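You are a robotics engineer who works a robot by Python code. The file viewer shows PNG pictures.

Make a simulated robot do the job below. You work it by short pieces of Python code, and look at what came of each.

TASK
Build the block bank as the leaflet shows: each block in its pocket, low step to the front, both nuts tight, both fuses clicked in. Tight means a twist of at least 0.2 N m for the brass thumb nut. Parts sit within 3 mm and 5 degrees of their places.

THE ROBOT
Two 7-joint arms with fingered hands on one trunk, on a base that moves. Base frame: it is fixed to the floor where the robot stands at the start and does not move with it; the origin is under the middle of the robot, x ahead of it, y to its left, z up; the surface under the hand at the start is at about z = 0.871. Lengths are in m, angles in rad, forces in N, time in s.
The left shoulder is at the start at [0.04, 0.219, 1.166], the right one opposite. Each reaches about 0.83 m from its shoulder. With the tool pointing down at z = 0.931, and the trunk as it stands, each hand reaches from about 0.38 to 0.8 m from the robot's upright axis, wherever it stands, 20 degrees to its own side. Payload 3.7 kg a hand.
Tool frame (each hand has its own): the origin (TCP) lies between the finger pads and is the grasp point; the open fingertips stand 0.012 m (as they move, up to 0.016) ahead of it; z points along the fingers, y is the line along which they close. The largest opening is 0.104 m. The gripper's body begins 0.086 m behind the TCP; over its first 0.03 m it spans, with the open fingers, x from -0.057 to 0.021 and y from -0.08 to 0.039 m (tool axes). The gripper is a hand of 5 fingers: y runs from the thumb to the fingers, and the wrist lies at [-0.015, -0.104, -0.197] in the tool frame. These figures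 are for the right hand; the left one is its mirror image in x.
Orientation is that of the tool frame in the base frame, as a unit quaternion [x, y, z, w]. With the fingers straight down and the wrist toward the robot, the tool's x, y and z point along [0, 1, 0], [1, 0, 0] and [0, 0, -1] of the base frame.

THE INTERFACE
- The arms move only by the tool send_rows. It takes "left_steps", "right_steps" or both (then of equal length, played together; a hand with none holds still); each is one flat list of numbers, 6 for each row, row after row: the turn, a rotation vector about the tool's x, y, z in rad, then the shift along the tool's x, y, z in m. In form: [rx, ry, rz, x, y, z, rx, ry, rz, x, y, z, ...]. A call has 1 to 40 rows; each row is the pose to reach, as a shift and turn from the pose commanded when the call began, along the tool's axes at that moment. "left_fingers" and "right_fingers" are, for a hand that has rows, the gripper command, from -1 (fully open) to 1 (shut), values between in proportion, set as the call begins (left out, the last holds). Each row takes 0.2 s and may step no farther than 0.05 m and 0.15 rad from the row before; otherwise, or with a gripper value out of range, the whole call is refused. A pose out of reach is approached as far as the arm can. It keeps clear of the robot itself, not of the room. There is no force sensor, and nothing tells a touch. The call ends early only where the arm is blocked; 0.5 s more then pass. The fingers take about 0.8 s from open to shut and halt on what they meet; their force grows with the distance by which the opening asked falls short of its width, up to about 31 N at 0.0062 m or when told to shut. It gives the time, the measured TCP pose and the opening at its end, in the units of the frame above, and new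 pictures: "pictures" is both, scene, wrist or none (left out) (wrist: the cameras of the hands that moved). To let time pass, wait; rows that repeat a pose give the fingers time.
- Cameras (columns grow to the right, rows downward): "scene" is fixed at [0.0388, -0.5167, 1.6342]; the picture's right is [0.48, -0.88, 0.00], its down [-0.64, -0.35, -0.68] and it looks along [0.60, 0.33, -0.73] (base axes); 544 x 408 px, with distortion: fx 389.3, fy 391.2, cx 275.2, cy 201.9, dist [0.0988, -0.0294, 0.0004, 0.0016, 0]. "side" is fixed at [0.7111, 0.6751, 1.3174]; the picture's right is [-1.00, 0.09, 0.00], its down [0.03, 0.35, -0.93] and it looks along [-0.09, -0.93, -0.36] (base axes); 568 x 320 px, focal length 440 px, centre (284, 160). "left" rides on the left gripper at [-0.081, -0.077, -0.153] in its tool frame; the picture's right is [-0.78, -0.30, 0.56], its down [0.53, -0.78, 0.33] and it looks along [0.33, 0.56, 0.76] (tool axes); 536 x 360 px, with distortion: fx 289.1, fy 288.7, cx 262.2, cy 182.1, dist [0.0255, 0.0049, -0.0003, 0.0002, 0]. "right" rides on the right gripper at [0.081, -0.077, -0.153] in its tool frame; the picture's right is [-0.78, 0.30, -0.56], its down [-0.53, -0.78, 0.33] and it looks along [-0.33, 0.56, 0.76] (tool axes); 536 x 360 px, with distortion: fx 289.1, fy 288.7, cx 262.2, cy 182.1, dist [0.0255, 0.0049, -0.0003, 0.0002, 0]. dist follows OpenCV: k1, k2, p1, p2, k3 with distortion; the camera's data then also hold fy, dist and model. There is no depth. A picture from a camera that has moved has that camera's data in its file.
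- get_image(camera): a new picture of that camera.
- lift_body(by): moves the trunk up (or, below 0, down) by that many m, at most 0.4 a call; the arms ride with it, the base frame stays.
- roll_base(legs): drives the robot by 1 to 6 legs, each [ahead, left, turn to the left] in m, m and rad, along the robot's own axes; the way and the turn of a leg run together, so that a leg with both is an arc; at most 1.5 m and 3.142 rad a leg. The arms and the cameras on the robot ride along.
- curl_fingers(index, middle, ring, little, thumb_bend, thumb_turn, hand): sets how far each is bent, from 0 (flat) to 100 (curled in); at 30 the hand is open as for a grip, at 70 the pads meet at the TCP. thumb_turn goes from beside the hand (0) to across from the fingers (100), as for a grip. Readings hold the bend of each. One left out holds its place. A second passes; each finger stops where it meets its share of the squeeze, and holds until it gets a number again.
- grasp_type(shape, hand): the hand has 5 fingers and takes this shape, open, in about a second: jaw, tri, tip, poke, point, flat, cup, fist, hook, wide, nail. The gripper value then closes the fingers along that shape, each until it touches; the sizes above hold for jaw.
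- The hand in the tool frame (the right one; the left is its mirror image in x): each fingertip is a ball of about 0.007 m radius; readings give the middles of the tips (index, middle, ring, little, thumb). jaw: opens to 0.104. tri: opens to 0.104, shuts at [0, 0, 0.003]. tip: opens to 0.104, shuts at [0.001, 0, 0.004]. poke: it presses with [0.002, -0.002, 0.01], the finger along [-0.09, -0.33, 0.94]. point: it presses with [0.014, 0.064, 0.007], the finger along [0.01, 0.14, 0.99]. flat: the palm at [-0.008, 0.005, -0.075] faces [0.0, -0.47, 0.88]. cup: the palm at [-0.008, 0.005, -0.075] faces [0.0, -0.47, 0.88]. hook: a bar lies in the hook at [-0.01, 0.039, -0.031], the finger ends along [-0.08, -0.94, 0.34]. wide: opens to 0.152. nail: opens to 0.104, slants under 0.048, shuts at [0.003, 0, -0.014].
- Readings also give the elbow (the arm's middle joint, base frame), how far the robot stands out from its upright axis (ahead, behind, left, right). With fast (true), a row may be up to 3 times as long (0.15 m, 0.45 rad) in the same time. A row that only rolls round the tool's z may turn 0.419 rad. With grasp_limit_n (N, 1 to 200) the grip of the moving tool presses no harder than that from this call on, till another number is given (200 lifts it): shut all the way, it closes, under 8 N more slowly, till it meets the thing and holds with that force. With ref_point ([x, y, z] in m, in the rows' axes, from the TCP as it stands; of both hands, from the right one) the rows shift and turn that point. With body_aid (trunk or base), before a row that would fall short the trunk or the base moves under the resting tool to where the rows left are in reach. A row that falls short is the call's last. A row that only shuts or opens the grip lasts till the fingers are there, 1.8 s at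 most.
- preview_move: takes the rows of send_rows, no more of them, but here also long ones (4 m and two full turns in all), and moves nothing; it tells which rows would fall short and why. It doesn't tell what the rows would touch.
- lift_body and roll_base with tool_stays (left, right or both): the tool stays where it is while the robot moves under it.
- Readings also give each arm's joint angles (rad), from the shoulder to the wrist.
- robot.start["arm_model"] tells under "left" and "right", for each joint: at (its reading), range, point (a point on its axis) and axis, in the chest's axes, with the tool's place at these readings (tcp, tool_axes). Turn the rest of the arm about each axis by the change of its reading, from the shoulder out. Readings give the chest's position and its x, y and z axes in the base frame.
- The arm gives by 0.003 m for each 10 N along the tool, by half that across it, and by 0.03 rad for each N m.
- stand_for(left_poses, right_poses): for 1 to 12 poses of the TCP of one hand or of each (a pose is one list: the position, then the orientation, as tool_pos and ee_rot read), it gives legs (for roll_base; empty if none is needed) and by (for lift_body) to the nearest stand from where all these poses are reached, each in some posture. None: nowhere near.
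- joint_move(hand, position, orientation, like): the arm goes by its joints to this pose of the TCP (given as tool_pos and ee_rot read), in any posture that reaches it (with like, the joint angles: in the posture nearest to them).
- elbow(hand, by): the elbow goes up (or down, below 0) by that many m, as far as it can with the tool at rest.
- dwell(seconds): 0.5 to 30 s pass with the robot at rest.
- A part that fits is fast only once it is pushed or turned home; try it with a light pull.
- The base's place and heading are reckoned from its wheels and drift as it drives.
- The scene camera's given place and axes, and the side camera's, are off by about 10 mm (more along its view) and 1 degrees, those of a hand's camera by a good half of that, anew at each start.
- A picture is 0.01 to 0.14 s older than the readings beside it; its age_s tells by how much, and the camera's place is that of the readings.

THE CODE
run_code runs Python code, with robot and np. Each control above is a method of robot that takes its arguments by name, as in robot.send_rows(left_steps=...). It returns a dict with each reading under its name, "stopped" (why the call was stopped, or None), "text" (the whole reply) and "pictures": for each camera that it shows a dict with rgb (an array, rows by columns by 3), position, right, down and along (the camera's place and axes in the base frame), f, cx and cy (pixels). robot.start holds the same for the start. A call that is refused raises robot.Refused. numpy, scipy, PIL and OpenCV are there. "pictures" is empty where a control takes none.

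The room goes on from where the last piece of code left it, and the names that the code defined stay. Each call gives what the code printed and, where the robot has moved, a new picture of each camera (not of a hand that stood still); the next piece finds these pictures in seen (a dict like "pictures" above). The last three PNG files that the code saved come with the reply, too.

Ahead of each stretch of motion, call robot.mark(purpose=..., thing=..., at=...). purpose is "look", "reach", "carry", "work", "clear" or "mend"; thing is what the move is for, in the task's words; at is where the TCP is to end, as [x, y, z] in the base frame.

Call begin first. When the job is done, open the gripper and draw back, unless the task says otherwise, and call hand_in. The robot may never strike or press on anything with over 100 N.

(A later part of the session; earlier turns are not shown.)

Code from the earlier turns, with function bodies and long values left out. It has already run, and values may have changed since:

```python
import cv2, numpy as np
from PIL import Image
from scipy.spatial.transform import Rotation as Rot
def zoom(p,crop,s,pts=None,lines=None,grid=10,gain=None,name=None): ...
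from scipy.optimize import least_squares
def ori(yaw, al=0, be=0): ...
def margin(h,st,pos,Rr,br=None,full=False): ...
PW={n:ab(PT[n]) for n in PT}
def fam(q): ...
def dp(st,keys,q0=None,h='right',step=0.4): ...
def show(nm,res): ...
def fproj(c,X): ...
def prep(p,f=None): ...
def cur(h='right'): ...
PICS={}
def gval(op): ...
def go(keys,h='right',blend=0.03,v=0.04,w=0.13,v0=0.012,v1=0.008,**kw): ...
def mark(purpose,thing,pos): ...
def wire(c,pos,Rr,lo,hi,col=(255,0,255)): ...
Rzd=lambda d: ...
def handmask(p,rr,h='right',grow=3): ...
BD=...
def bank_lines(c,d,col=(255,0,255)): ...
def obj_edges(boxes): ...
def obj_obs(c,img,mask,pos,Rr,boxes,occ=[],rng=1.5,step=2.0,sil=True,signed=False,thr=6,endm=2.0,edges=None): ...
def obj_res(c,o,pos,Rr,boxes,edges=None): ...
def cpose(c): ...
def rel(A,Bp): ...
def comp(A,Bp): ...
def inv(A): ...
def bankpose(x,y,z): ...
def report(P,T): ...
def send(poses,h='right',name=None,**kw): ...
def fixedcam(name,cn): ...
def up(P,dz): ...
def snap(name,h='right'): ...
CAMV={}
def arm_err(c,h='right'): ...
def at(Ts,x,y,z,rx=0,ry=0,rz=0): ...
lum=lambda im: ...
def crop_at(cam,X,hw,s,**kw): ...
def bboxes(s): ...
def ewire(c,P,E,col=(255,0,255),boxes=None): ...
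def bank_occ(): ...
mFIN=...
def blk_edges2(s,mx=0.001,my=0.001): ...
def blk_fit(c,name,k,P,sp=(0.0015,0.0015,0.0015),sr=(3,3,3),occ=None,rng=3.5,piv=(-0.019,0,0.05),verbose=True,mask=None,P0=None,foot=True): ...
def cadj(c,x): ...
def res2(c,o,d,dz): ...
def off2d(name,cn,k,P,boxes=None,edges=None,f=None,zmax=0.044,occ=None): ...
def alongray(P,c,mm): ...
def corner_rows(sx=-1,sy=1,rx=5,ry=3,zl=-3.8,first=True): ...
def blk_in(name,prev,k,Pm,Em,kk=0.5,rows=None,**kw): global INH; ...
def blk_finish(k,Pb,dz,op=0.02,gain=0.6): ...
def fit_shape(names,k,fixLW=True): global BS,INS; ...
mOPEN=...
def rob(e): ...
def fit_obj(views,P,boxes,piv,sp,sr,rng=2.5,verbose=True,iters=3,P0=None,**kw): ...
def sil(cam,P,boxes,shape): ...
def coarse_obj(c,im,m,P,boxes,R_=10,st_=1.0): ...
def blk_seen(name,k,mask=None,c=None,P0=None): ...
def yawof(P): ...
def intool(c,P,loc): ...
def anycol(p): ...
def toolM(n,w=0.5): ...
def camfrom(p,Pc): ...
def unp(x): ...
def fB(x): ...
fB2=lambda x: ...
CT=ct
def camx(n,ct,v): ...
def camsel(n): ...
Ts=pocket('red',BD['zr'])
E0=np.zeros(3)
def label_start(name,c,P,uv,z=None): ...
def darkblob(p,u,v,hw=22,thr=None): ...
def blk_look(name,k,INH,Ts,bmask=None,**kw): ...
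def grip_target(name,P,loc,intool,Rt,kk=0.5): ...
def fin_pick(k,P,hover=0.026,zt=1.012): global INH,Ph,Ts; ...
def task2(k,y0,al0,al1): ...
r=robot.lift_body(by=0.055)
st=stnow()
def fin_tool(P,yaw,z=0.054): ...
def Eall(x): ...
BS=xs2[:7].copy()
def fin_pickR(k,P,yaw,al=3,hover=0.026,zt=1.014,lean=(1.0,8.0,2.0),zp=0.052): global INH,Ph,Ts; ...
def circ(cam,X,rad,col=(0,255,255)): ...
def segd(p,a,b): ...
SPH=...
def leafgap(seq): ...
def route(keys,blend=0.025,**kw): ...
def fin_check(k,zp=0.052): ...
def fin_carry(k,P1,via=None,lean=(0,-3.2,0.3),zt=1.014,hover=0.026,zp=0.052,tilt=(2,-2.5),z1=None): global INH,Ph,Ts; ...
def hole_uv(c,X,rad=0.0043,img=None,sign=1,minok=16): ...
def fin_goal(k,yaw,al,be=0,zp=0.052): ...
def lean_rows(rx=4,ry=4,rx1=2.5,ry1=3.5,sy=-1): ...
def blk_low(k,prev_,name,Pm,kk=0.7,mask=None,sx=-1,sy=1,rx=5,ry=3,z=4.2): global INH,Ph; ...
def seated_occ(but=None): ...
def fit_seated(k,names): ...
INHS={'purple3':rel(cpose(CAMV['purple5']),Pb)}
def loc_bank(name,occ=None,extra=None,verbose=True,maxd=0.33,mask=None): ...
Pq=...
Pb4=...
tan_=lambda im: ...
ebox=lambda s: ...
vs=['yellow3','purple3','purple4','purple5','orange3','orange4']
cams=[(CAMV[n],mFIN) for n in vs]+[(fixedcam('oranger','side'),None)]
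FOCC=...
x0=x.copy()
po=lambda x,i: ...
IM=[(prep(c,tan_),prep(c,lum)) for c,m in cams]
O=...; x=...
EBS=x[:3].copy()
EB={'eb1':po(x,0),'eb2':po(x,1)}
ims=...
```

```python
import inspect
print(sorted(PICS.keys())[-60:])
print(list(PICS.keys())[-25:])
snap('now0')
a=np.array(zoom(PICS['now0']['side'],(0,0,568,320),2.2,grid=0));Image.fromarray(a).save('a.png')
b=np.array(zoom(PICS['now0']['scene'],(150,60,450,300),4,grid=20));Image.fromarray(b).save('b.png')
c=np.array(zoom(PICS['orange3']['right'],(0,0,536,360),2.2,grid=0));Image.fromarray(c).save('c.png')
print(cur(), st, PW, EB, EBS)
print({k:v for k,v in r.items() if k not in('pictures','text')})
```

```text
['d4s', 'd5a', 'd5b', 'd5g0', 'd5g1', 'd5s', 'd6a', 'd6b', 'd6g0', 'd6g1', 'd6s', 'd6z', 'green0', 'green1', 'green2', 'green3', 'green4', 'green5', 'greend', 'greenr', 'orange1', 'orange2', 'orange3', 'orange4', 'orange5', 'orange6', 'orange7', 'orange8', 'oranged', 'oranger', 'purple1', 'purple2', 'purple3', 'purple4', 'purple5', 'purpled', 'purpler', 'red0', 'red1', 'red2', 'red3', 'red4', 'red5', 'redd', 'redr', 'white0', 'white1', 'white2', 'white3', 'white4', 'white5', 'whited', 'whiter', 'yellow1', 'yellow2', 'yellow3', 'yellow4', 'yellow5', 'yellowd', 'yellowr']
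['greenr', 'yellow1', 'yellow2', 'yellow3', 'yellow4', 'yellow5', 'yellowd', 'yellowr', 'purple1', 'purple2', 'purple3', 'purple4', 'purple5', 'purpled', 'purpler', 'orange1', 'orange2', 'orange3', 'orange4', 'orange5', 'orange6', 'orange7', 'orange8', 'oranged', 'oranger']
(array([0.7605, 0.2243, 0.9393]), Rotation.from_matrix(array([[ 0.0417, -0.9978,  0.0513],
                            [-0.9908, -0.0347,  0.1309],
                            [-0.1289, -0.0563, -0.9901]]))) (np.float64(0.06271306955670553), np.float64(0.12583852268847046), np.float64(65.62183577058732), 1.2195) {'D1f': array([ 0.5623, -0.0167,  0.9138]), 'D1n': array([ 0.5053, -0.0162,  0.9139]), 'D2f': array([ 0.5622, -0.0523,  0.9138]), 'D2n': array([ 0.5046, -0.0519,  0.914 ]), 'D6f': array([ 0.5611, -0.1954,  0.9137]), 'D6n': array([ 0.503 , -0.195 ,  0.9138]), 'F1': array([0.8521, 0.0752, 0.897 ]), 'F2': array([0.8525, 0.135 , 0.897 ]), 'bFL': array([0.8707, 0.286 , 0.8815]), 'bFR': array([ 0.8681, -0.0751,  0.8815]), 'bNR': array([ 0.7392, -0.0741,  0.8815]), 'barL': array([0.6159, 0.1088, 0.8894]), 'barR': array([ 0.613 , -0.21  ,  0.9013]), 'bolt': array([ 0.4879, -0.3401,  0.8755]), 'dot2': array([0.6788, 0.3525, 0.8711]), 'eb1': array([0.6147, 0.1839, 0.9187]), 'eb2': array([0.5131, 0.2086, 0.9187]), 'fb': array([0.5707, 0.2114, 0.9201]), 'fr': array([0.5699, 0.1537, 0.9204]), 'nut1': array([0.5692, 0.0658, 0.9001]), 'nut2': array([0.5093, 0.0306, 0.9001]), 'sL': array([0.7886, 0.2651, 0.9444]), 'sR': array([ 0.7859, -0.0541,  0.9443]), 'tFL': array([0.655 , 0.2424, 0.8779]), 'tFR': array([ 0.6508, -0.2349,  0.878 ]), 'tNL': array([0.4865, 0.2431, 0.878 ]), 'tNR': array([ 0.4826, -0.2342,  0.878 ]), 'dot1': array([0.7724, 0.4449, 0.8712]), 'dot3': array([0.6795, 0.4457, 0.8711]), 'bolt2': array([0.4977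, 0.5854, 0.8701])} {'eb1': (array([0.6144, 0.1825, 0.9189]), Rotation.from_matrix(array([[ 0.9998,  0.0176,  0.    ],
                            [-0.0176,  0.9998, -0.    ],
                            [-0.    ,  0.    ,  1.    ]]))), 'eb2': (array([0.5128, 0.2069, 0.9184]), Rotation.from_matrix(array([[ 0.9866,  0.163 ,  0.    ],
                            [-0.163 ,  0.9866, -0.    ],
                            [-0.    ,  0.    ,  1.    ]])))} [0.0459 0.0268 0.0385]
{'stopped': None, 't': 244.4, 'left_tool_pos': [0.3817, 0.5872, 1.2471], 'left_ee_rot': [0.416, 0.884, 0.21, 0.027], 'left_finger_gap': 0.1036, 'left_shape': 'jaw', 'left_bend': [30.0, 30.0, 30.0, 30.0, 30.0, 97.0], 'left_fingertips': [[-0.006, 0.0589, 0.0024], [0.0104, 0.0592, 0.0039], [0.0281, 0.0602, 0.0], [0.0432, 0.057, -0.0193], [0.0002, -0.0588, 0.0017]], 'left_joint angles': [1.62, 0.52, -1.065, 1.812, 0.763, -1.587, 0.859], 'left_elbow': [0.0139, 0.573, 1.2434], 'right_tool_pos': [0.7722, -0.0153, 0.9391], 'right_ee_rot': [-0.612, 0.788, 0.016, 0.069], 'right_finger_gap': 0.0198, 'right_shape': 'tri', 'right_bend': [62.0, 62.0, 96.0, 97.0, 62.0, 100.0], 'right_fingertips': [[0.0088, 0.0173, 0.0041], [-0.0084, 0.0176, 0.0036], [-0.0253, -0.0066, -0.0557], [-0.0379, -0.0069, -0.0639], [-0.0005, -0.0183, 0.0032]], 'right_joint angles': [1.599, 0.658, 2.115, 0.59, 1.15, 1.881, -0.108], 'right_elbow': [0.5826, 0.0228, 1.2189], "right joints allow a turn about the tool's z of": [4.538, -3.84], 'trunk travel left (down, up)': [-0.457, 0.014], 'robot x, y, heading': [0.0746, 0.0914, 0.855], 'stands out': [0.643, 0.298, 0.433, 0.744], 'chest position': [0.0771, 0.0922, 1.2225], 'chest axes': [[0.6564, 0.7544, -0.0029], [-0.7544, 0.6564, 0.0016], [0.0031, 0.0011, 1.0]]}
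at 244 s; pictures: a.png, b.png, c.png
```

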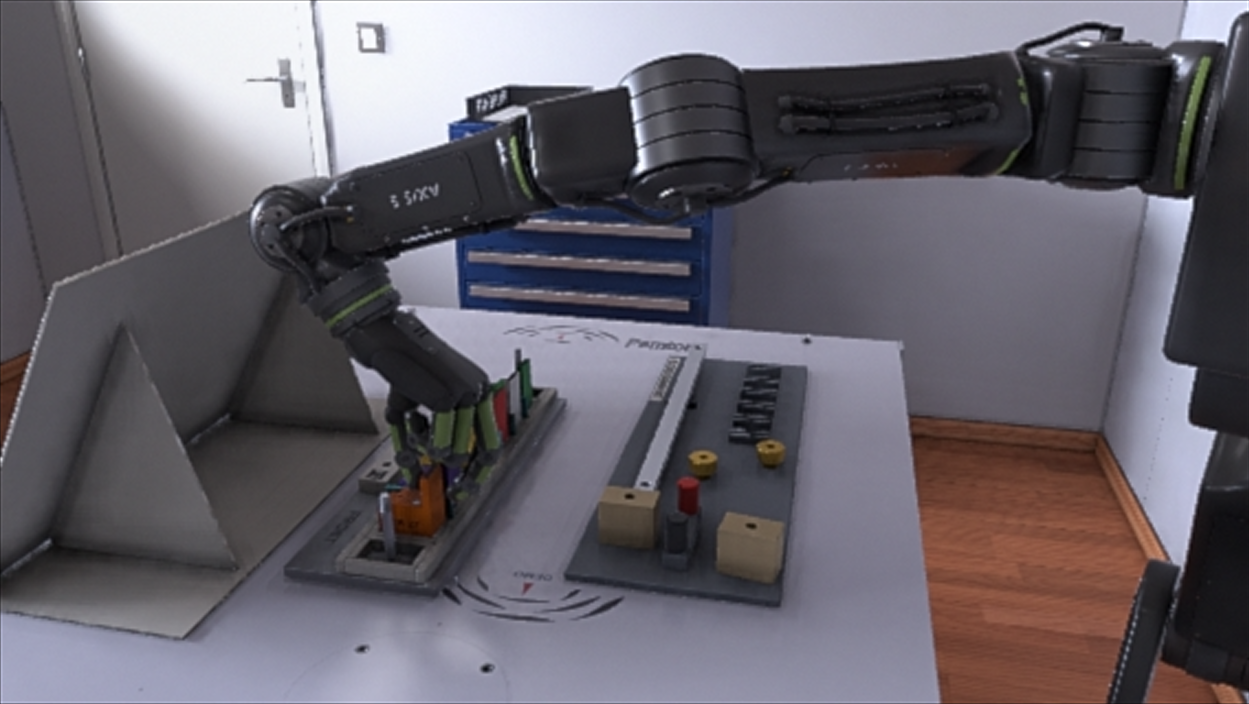

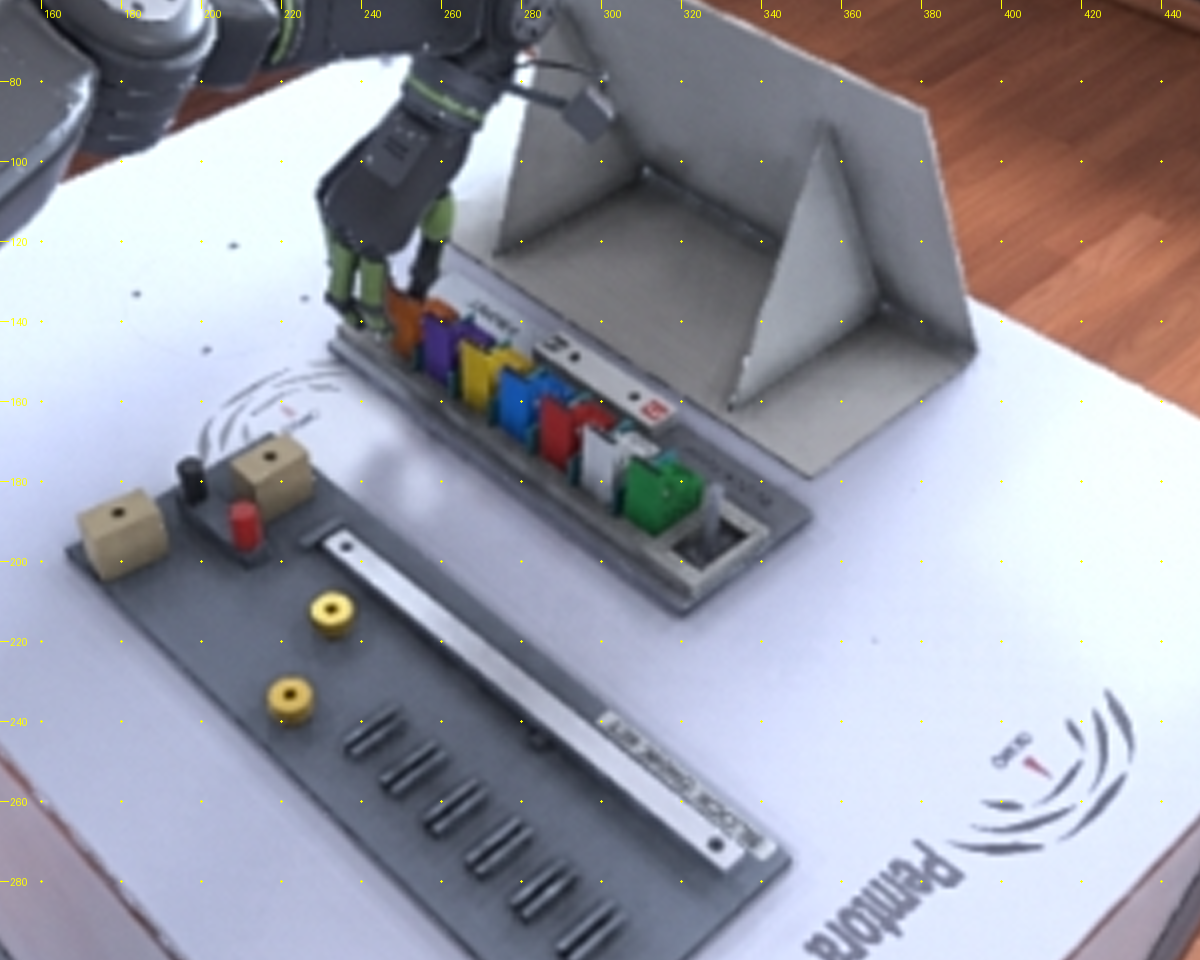

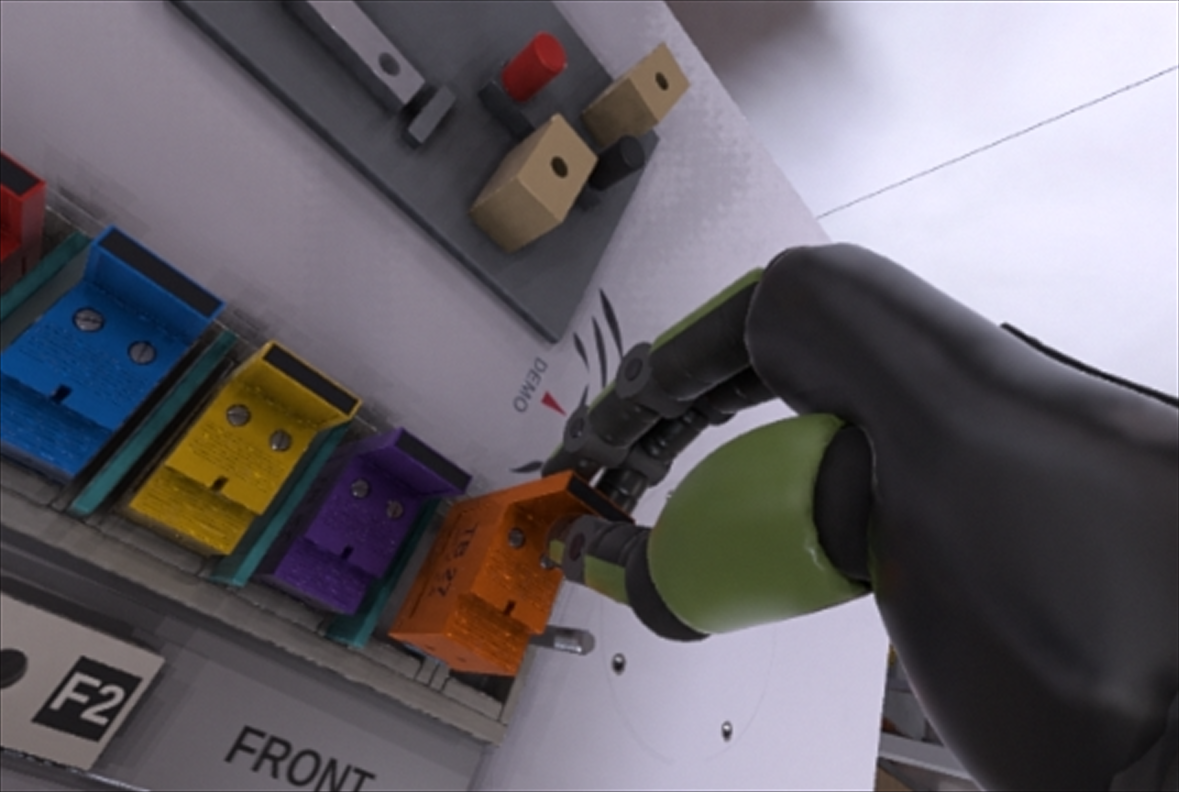

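```python
print(list(CAMV.keys())[-30:])
ims=[]
for n,s in [('orange3',1),('orange4',1),('purple4',1),('green3',-1),('green4',-1),('greenr',-1),('white4',-1),('white3',-1)]:
    c=CAMV.get(n)
    if c is None: continue
    X=bankpose(0,s*4*BD['pitch'],0.94)[0]
    print(n,fproj(c,np.array([X])),np.linalg.norm(X-c['position']))
    ims.append(crop_at(dict(c,rgb=PICS[n]['right']['rgb']),X,25,6,grid=0,gain=0.7))
while len(ims)<8: ims.append(ims[0]*0)
Image.fromarray(np.vstack([np.hstack(ims[:4]),np.hstack(ims[4:8])])).save('a.png')
print(SPH); print(FOCC)
```

```text
['red5', 'white0', 'white3', 'white4', 'white5', 'green0', 'red1', 'white1', 'green3', 'green4', 'green5', 'yellow1', 'yellow3', 'yellow4', 'yellow5', 'purple1', 'purple3', 'purple4', 'purple5', 'orange1', 'orange3', 'purpler', 'yellowr', 'greenr', 'orange4', 'orange5', 'orange6', 'orange7', 'orange8', 'oranger']
orange3 [[262.4197 291.4161]] 0.23043296427521698
orange4 [[276.0493 293.9504]] 0.21592348529898808
purple4 [[331.9611 314.0965]] 0.23744719717393425
green3 [[180.6947 235.1873]] 0.20135819867113847
green4 [[182.909  232.7526]] 0.1783613780306095
greenr [[195.7927 227.0905]] 0.16241012980986763
white4 [[336.4097 258.6663]] 0.2532469775599736
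white3 [[320.515  262.4322]] 0.2598469235460089
[(array([-0.015, -0.104, -0.197]), 0.048), (array([ 0.0859, -0.0931, -0.1646]), 0.028), (array([ 0.0957, -0.1099, -0.1874]), 0.015), (array([-0.015, -0.06 , -0.13 ]), 0.045), (array([-0.015,  0.   , -0.09 ]), 0.045)]
[(array([0.57 , 0.155, 0.   ]), Rotation.from_matrix(array([[1., 0., 0.],
                            [0., 1., 0.],
                            [0., 0., 1.]])), [-0.009, -0.009, 0.87], [0.009, 0.009, 0.921]), (array([0.57 , 0.213, 0.   ]), Rotation.from_matrix(array([[1., 0., 0.],
                            [0., 1., 0.],
                            [0., 0., 1.]])), [-0.009, -0.009, 0.87], [0.009, 0.009, 0.921]), (array([0.57 , 0.184, 0.   ]), Rotation.from_matrix(array([[1., 0., 0.],
                            [0., 1., 0.],
                            [0., 0., 1.]])), [-0.011, -0.042, 0.87], [0.011, 0.042, 0.893])]
at 244 s; pictures: a.png
```

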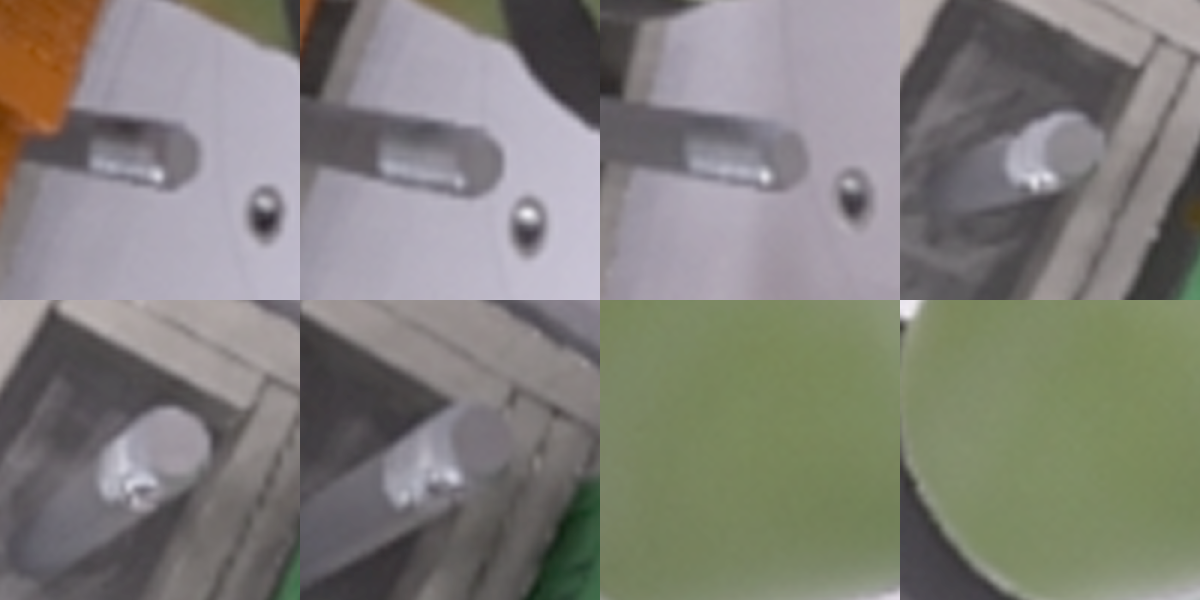

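```python
def ring_lines(c,P,rad,z=0,col=(255,0,255),n=32):
    t=np.linspace(0,2*np.pi,n+1);q=fproj(c,P[0]+P[1].apply(np.c_[rad*np.cos(t),rad*np.sin(t),0*t+z]));return [(q[i],q[i+1],col) for i in range(n)]
def cyl_sil(c,P,rad,z0,z1):
    cl=P[1].inv().apply(c['position']-P[0]);d=np.hypot(cl[0],cl[1]);a0=np.arctan2(cl[1],cl[0]);da=np.arccos(min(1,rad/d));out=[]
    for s in(-1,1):
        x,y=rad*np.cos(a0+s*da),rad*np.sin(a0+s*da);out.append(np.array([[x,y,z0],[x,y,z1]]))
    return out
def cyl_lines(c,P,rad,z0,z1,col=(0,255,255)):
    return [(*fproj(c,P[0]+P[1].apply(e)),col) for e in cyl_sil(c,P,rad,z0,z1)]
ims=[]
for n,s in [('orange4',1),('purple4',1),('green4',-1),('greenr',-1)]:
    c=dict(CAMV[n],rgb=PICS[n]['right']['rgb'])
    P=bankpose(0,s*4*BD['pitch'],0.9444)
    ims.append(crop_at(c,P[0]-[0,0,0.008],22,13,grid=0,gain=0.7,lines=ring_lines(c,P,0.003)+cyl_lines(c,P,0.004,-0.04,-0.001)))
Image.fromarray(np.vstack([np.hstack(ims[:2]),np.hstack(ims[2:4])])).save('a.png')
ims=[]
for n in ['orange3','orange4','purple4','yellow4']:
    c=dict(CAMV[n],rgb=PICS[n]['right']['rgb'])
    P=EB['eb1']
    ims.append(crop_at(c,P[0],16,18,grid=0,gain=0.7,lines=ring_lines(c,P,0.0045)))
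Image.fromarray(np.vstack([np.hstack(ims[:2]),np.hstack(ims[2:4])])).save('b.png')
```

```text
at 244 s; pictures: a.png, b.png
```

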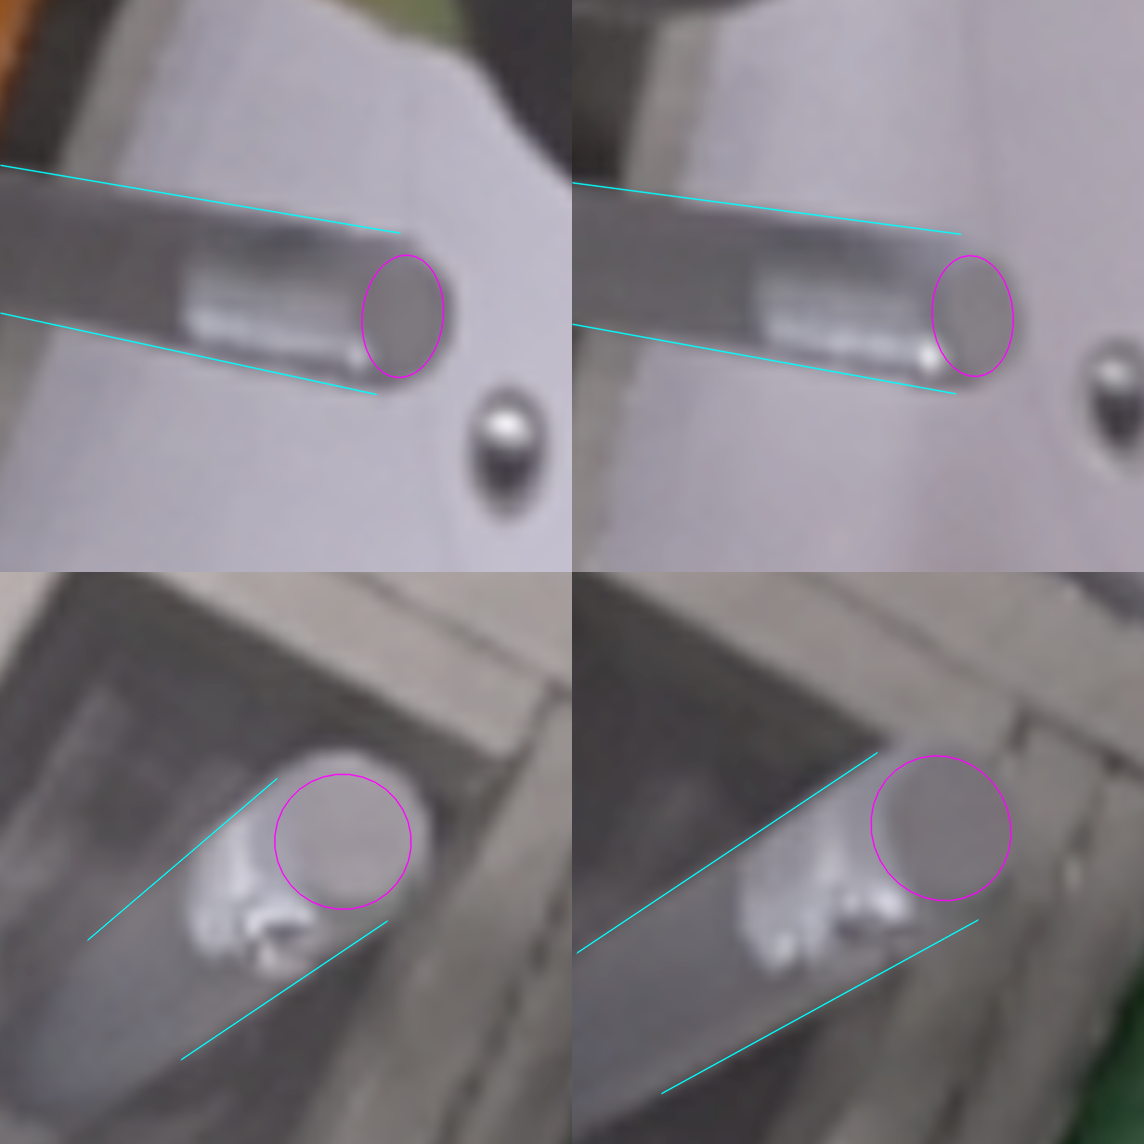

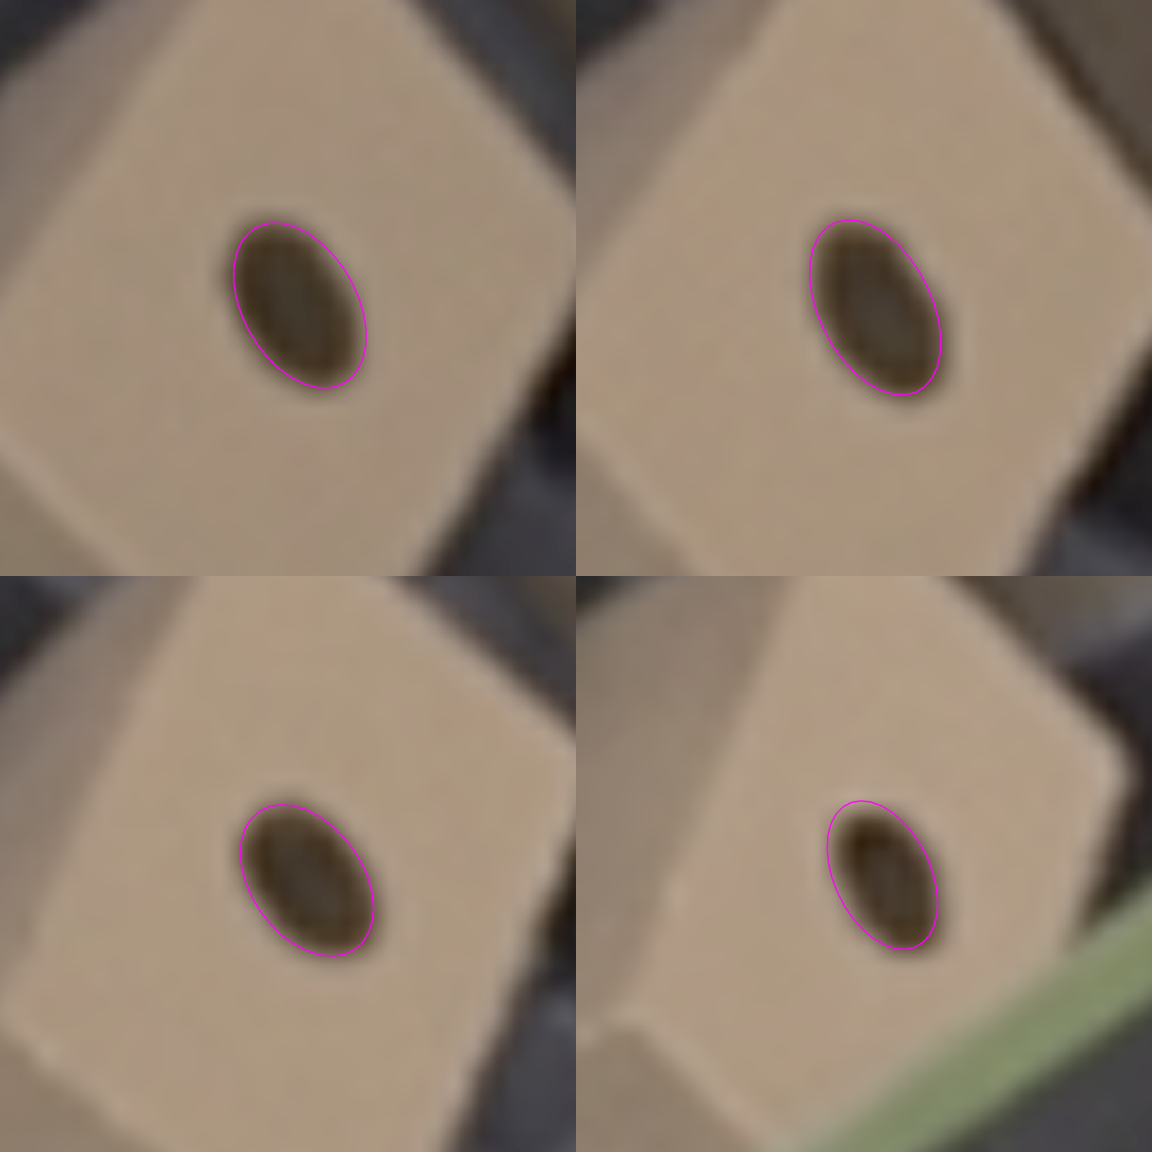

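```python
p0,R0=cur()
Pe=EB['eb2'];Rg=ori(yawof(Pe)+180,0,0)
G=(Pe[0]+[0,0,-0.006],Rg)
keys=[(p0+[-0.002,0,0.045],ori(180,7,-10)),(np.array([0.60,0.215,0.995]),ori(174,3,-3)),up(G,0.062),up(G,0.034)]
seq=route(keys)
print(margin('right',st,*G,1))
mark('reach','tan end block',G[0])
send(seq,fing=gval(0.056),name='e2a')
print(r['right_fingertips'],r['right_bend'])
c=camsel('e2a');c['rgb']=PICS['e2a']['right']['rgb']
zoom(c,(130,110,400,360),4,lines=wire(c,*Pe,*ebox(EBS)[0]),name='a.png')
```

```text
rows 11 leaflet gap 0.047 every row is in reach
0.5967105634452707
t 247.0 rows 11 W [0.5133 0.2058 0.9496] err mm [ 0.5 -1.1  3.2] deg [-0.15 -0.17 -0.23] gap 0.0539 q [1.944, 0.019, 2.142, 1.984, 1.101, 1.491, -0.408] chest 1.2204
[[0.0081, 0.0338, 0.0038], [-0.0084, 0.0355, 0.004], [-0.0253, -0.0066, -0.0557], [-0.036, -0.0074, -0.0625], [0.0006, -0.0368, 0.0027]] [49.0, 49.0, 95.0, 96.0, 50.0, 100.0]
at 247 s; pictures: scene, right, side, a.png
```

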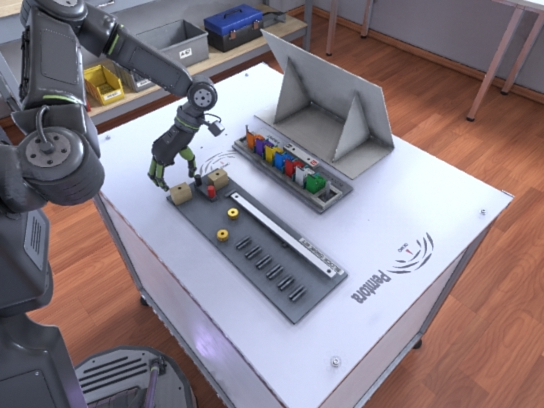

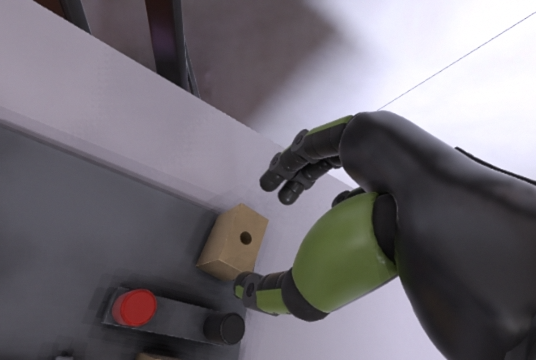

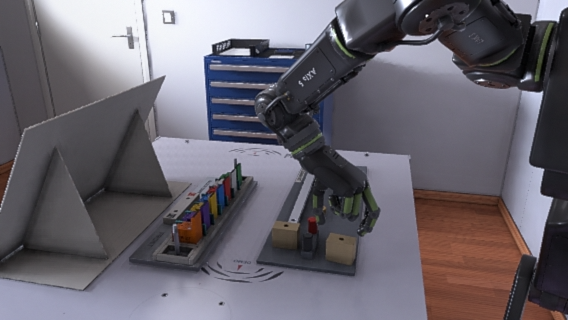

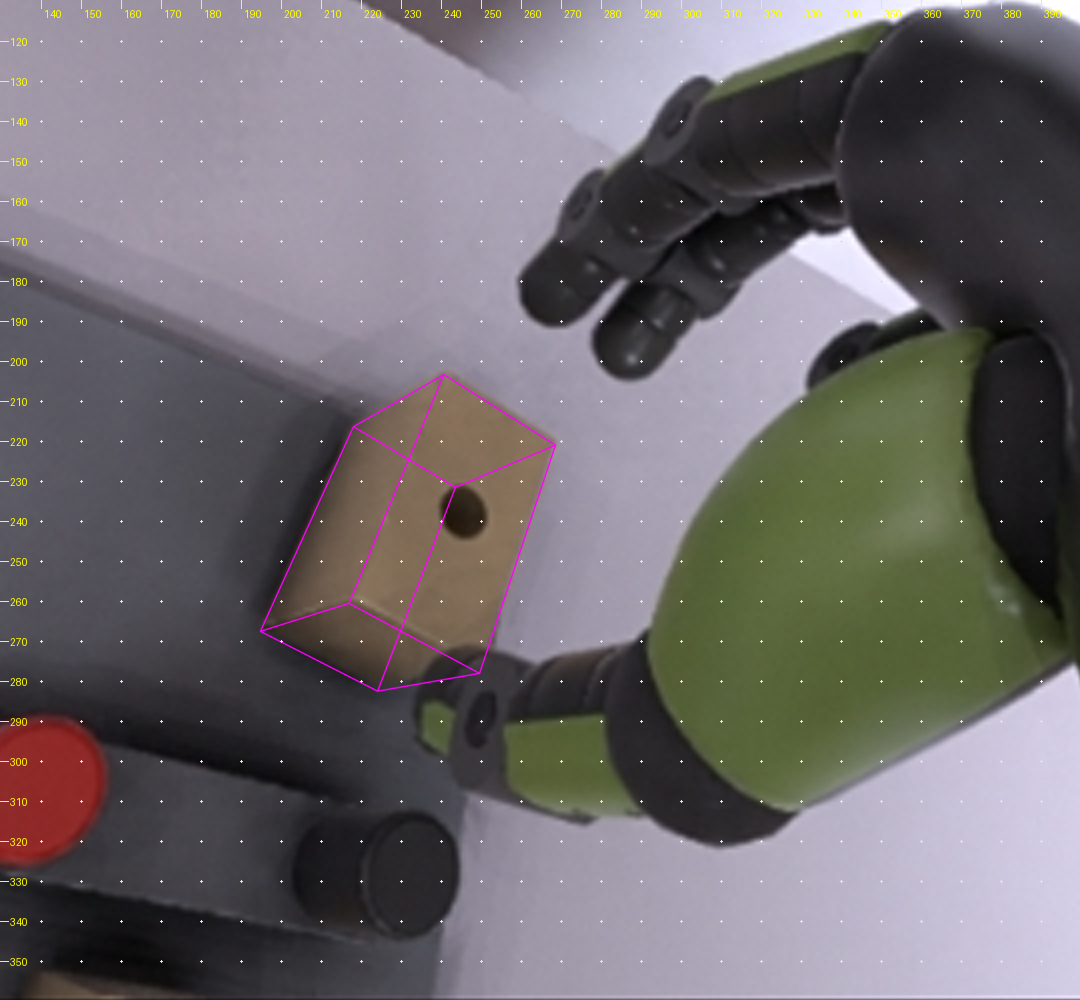

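```python
EBS=np.array([0.046,0.027,0.039]);EBX=ebox(EBS)
def eb_edges():
    E=list(obj_edges(EBX));t=np.linspace(0,2*np.pi,9)
    return np.array(E)
def eb_fit(c,name,P,m,occ=[],sp=(0.002,0.002,0.0005),sr=(0.3,0.3,3),rng=3,piv=(0,0,0),verbose=True,P0=None):
    p=PICS[name]['right'];ic,il=prep(p,tan_),prep(p,lum);kw=dict(step=1.5,endm=2.0)
    P1,O=fit_obj([(c,ic,m,occ)],P,EBX,piv,sp,sr,rng=rng,signed=False,sil=True,thr=3,verbose=False,iters=4,P0=P0,**kw)
    P2,O=fit_obj([(c,il,m,occ),(c,ic,m,occ)],P,EBX,piv,sp,sr,rng=1.1,signed=False,sil=False,thr=5,P0=P1,iters=2,verbose=verbose,**kw)
    h=hole_uv(dict(c,rgb=p['rgb']),P2[0],0.0046)
    if verbose and h is not None:print('hole res px',np.round(h[0]-fproj(c,P2[0][None])[0],2),'r',round(h[1]*1000,2))
    return P2,O
def eb_draw(c,name,P,O,extra=[],hw=70,s=7,fn='a.png',dz=-0.02):
    cc=dict(c,rgb=PICS[name]['right']['rgb'])
    Image.fromarray(crop_at(cc,P[0]+[0,0,dz],hw,s,grid=0,gain=0.8,lines=ewire(c,P,obj_edges(EBX),boxes=EBX)+ring_lines(c,P,0.0046)+extra,pts=np.vstack([o['q'] for o in O])[::3])).save(fn)
m=handmask(PICS['e2a']['right'],PICS['e2a']['r'],grow=1)
c=camsel('e2a');CAMV['e2a']=c
P,O=eb_fit(c,'e2a',EB['eb2'],m);print(P[0],yawof(P));eb_draw(c,'e2a',P,O)
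print(intool(c,P,[0,0,0]), arm_err(c)*1000)
```

```text
obj fit [150, 122] mad [0.12, 0.11] d mm [-1.34  0.32 -0.86] deg [-0.15 -0.1   0.39] sd [0.12 0.14 0.26] [0.16 0.15 0.17]
hole res px [ 0.3  -0.07] r 4.71
[0.5115 0.2074 0.9175] -8.989515172035768
[-0.87  1.75 30.47] [ 0.2689 -0.5706  1.6102]
at 247 s; pictures: a.png
```

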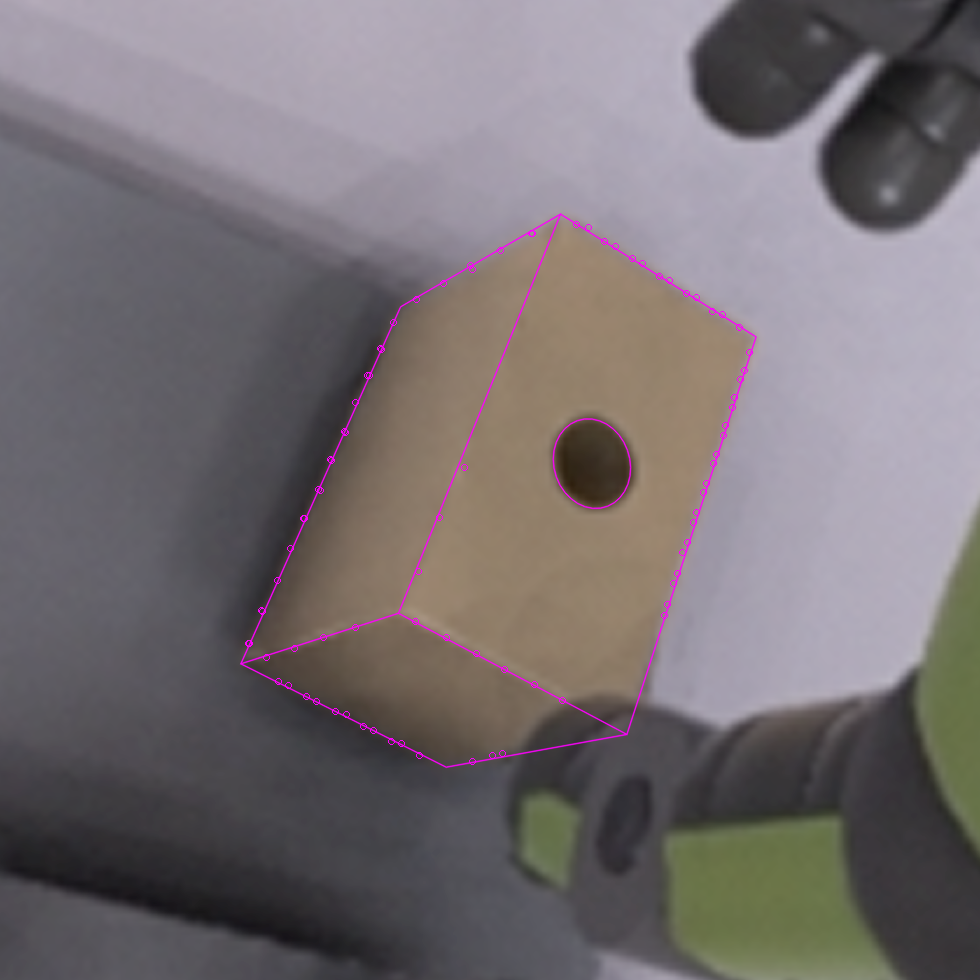

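```python
EB['eb2']=P
G=grip_target('e2a',P,[0,0,-0.010],[0.0007,-0.0015,0.004],ori(yawof(P)+180,0,0));print(G[0])
mark('reach','tan end block',G[0])
go([(G[0]+[0,0,0.015],G[1]),G],blend=0.008,v=0.02,v1=0.006)
send([G],fing=1,limit=10,name='e2b')
print(r['right_fingertips'])
c=camsel('e2b');CAMV['e2b']=c;m=handmask(PICS['e2b']['right'],r,grow=1)
P,O=eb_fit(c,'e2b',EB['eb2'],m,sr=(2,2,2),sp=(0.002,0.002,0.001));eb_draw(c,'e2b',P,O);print(intool(c,P,[0,0,0]),P[0],P[1].as_euler('ZYX',degrees=True))
```

```text
[0.51   0.2086 0.9107]
t 248.0 rows 3 W [0.5084 0.2078 0.9135] err mm [-1.6 -0.9  2.8] deg [-0.24 -0.1  -0.11] gap 0.0539 q [1.866, 0.04, 2.21, 1.955, 1.169, 1.438, -0.426] chest 1.2204
t 249.1 rows 1 W [0.5083 0.2078 0.9137] err mm [-1.7 -0.8  3. ] deg [-0.24 -0.1  -0.11] gap 0.0409 q [1.868, 0.04, 2.21, 1.955, 1.169, 1.438, -0.426] chest 1.2203
[[0.0082, 0.0268, 0.0042], [-0.0079, 0.0272, 0.0034], [-0.0255, -0.0071, -0.0577], [-0.0356, -0.0077, -0.0625], [0.0004, -0.0291, 0.0032]]
obj fit [109, 84] mad [0.1, 0.13] d mm [-1.72  0.31 -0.56] deg [-0.62 -0.23 -0.58] sd [0.17 0.21 0.36] [0.19 0.23 0.16]
hole res px [ 0.2  -0.34] r 4.74
[ 0.11 -0.73 -4.75] [0.5098 0.208  0.917 ] [-9.5701 -0.3312 -0.7691]
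at 249 s; pictures: scene, right, side, a.png
```

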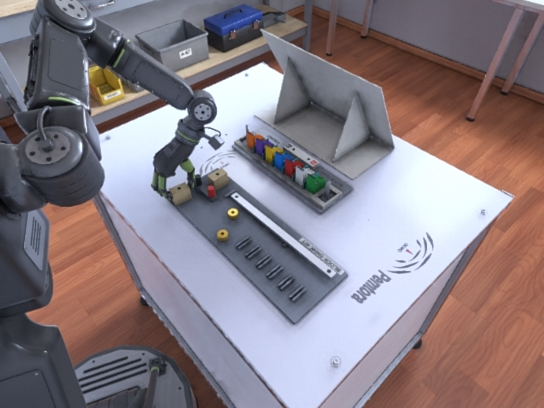

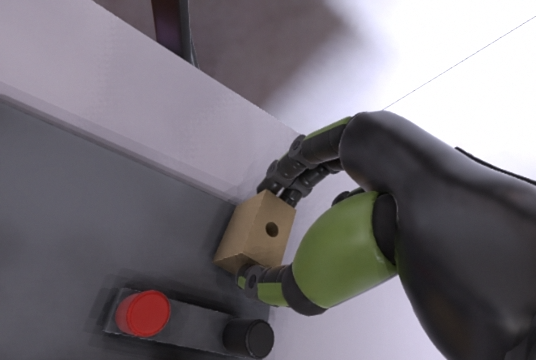

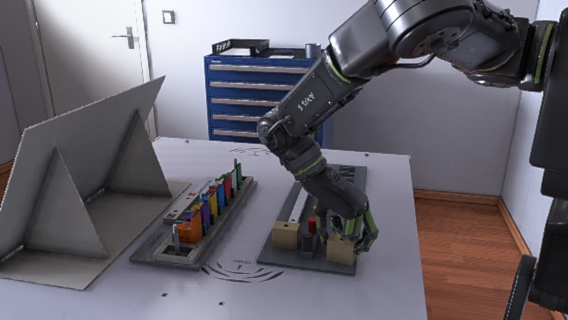

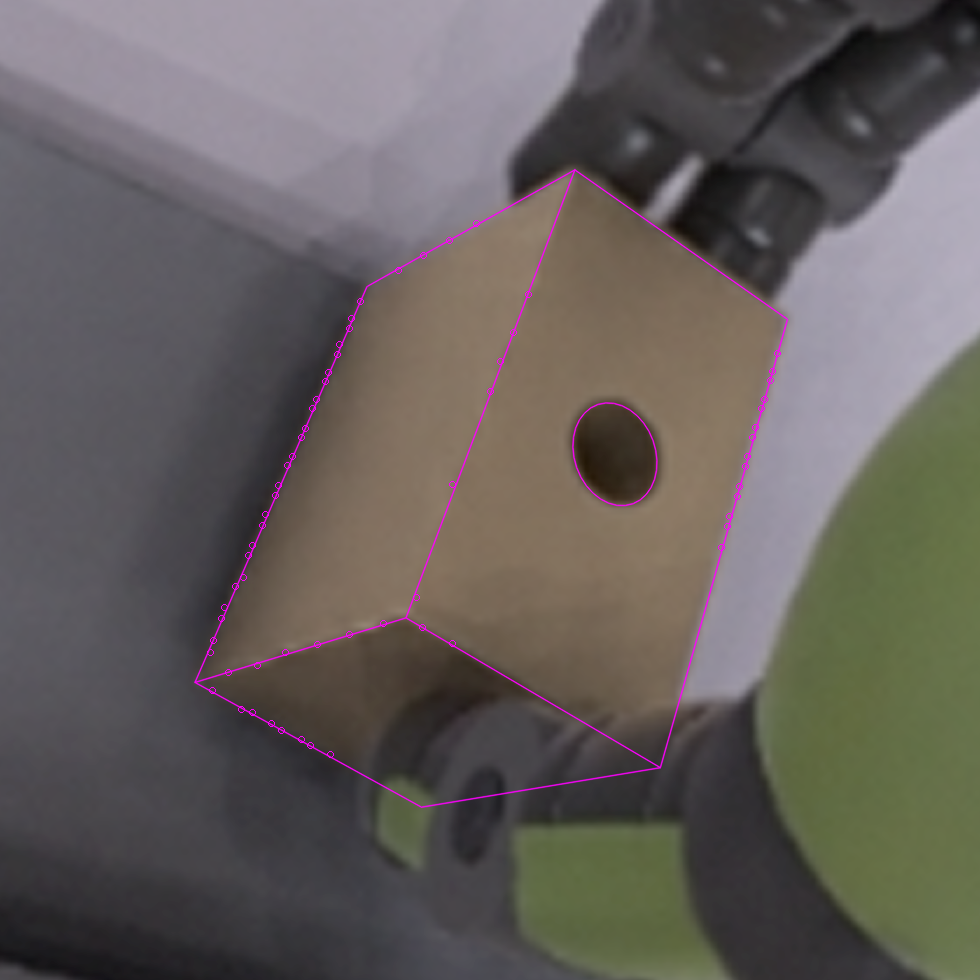

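```python
P=at(P,0,0,0,0,0,180);INH=rel(cpose(c),P);IT=rel(comp(cpose(c),inv(CT)),P)
def stud(s,z=0.9444): return bankpose(0,s*4*BD['pitch'],z)
Ts=stud(1,0.9444+0.039)   # block top when its bottom is level with the stud top
Tw=comp(at(Ts,0,0,9),inv(IT));p0,R0=cur()
keys=[(p0+[0,0,0.05],R0),(np.array([0.57,0.21,1.01]),ori(135)),(np.array([0.66,0.235,1.012]),ori(75)),(Tw[0]+[-0.02,0,0.017],ori(12)),Tw]
show('m',dp(st,[cur()]+keys,np.array(r['right_joint angles'])))
seq=route(keys,w=0.14);print(Tw[0],Tw[1].as_matrix())
```

```text
Traceback (most recent call last):
  File "code174", line 6, in <module>
    show('m',dp(st,[cur()]+keys,np.array(r['right_joint angles'])))
             ~~^^^^^^^^^^^^^^^^^^^^^^^^^^^^^^^^^^^^^^^^^^^^^^^^^^^
  File "code33", line 20, in dp
    path=ypath(keys)[::-1];Q,m=sols(st,*path[0],h);val=m.copy();hist=[(Q,None)]
         ~~~~~^^^^^^
  File "code33", line 13, in ypath
    k0=np.r_[k0,np.zeros(6-len(k0))];k1=np.r_[k1,np.zeros(6-len(k1))]
       ~~~~~^^^^^^^^^^^^^^^^^^^^^^^^
ValueError: setting an array element with a sequence. The requested array has an inhomogeneous shape after 1 dimensions. The detected shape was (2,) + inhomogeneous part.
at 249 s; pictures: none, as the robot has not moved
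```

```python
seq=route(keys,w=0.14);print(Tw[0],Tw[1].as_matrix())
print([round(margin('right',st,*s,1),2) for s in seq])
```

```text
rows 25 leaflet gap 0.118 every row is in reach
[0.7892 0.2651 0.9877] [[-0.0014  1.      0.0045]
 [ 0.9999  0.0014 -0.0116]
 [-0.0116  0.0045 -0.9999]]
[np.float64(0.57), np.float64(0.55), np.float64(0.57), np.float64(0.58), np.float64(0.59), np.float64(0.6), np.float64(0.61), np.float64(0.61), np.float64(0.61), np.float64(0.6), np.float64(0.59), np.float64(0.57), np.float64(0.57), np.float64(0.57), np.float64(0.57), np.float64(0.56), np.float64(0.54), np.float64(0.61), np.float64(0.64), np.float64(0.68), np.float64(0.73), np.float64(0.79), np.float64(0.78), np.float64(0.71), np.float64(0.67)]
at 249 s; pictures: scene, side
```

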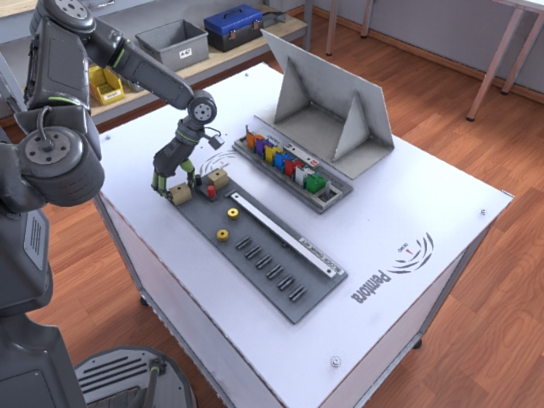

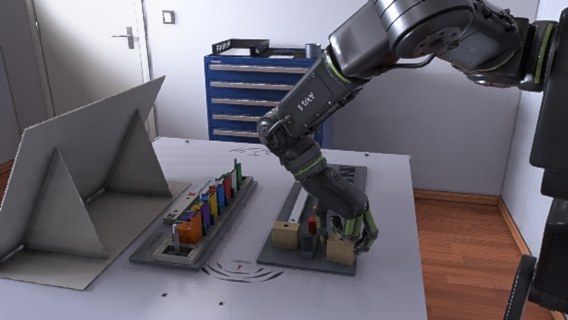

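```python
mark('carry','tan end block',comp(stud(1,0.922),inv(IT))[0])
send(seq,name='e2c')
def eb_look(name,INH,Ts,sp=(0.001,0.001,0.0005),sr=(2,2,2),rng=2.5,occ=None,hw=80,s=6):
    p=PICS[name]['right'];c0=camsel(name);ex=cv2.dilate(sil(c0,comp(cpose(c0),INH),EBX,(360,536)),np.ones((13,13),np.uint8))
    c=loc_bank(name,extra=ex);CAMV[name]=c;m=handmask(p,PICS[name]['r'],grow=1)
    occ=[(o[0],o[1],np.array(o[2])+0.0005,np.array(o[3])-0.0005) for o in bank_occ()[:1]] if occ is None else occ
    P,O=eb_fit(c,name,comp(cpose(c),INH),m,occ,sp=sp,sr=sr,rng=rng,piv=(0,0,-0.009))
    print('top',end=' ');report(P,Ts);print('bottom',end=' ');report(at(P,0,0,-39),at(Ts,0,0,-39));print('arm err',np.round(arm_err(c)*1000,2),'in tool',intool(c,P,[0,0,0]))
    S=(np.r_[Ts[0][:2],0.9444],Ts[1])
    eb_draw(c,name,P,O,bank_lines(c,BD,(0,255,0))+cyl_lines(c,S,0.004,-0.06,0)+ring_lines(c,S,0.003,col=(0,255,255)),hw=hw,s=s);return P,rel(cpose(c),P)
Ph,INH2=eb_look('e2c',INH,Ts)
```

```text
t 254.7 rows 25 W [0.7878 0.2653 0.9886] err mm [-1.3  0.2  0.9] deg [ 0.16 -0.22  0.04] gap 0.0392 q [1.909, 0.04, 2.03, 1.663, 1.714, 0.527, 2.395] chest 1.2205
bank fit 53 holes [] mad 0.10 blocks [(34, 0.29), (44, 0.14), (8, 0.28)] corr [ 1.34  0.12  0.68 -0.7  -0.66  3.12] sd [0.27 0.28 0.51]
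obj fit [132, 97] mad [0.07, 0.08] d mm [ 0.01 -0.4   0.22] deg [ 0.46  1.17 -0.13] sd [0.12 0.14 0.27] [0.14 0.16 0.14]
hole res px [-0.01 -0.26] r 4.76
top offset from target mm [ 0.85 -0.25 10.37] deg [0.5  1.02 0.07]
bottom offset from target mm [ 0.15  0.09 10.38] deg [0.5  1.02 0.07]
arm err [0.67 0.22 1.15] in tool [-0.37 -0.53 -4.96]
at 255 s; pictures: scene, right, side, a.png
```

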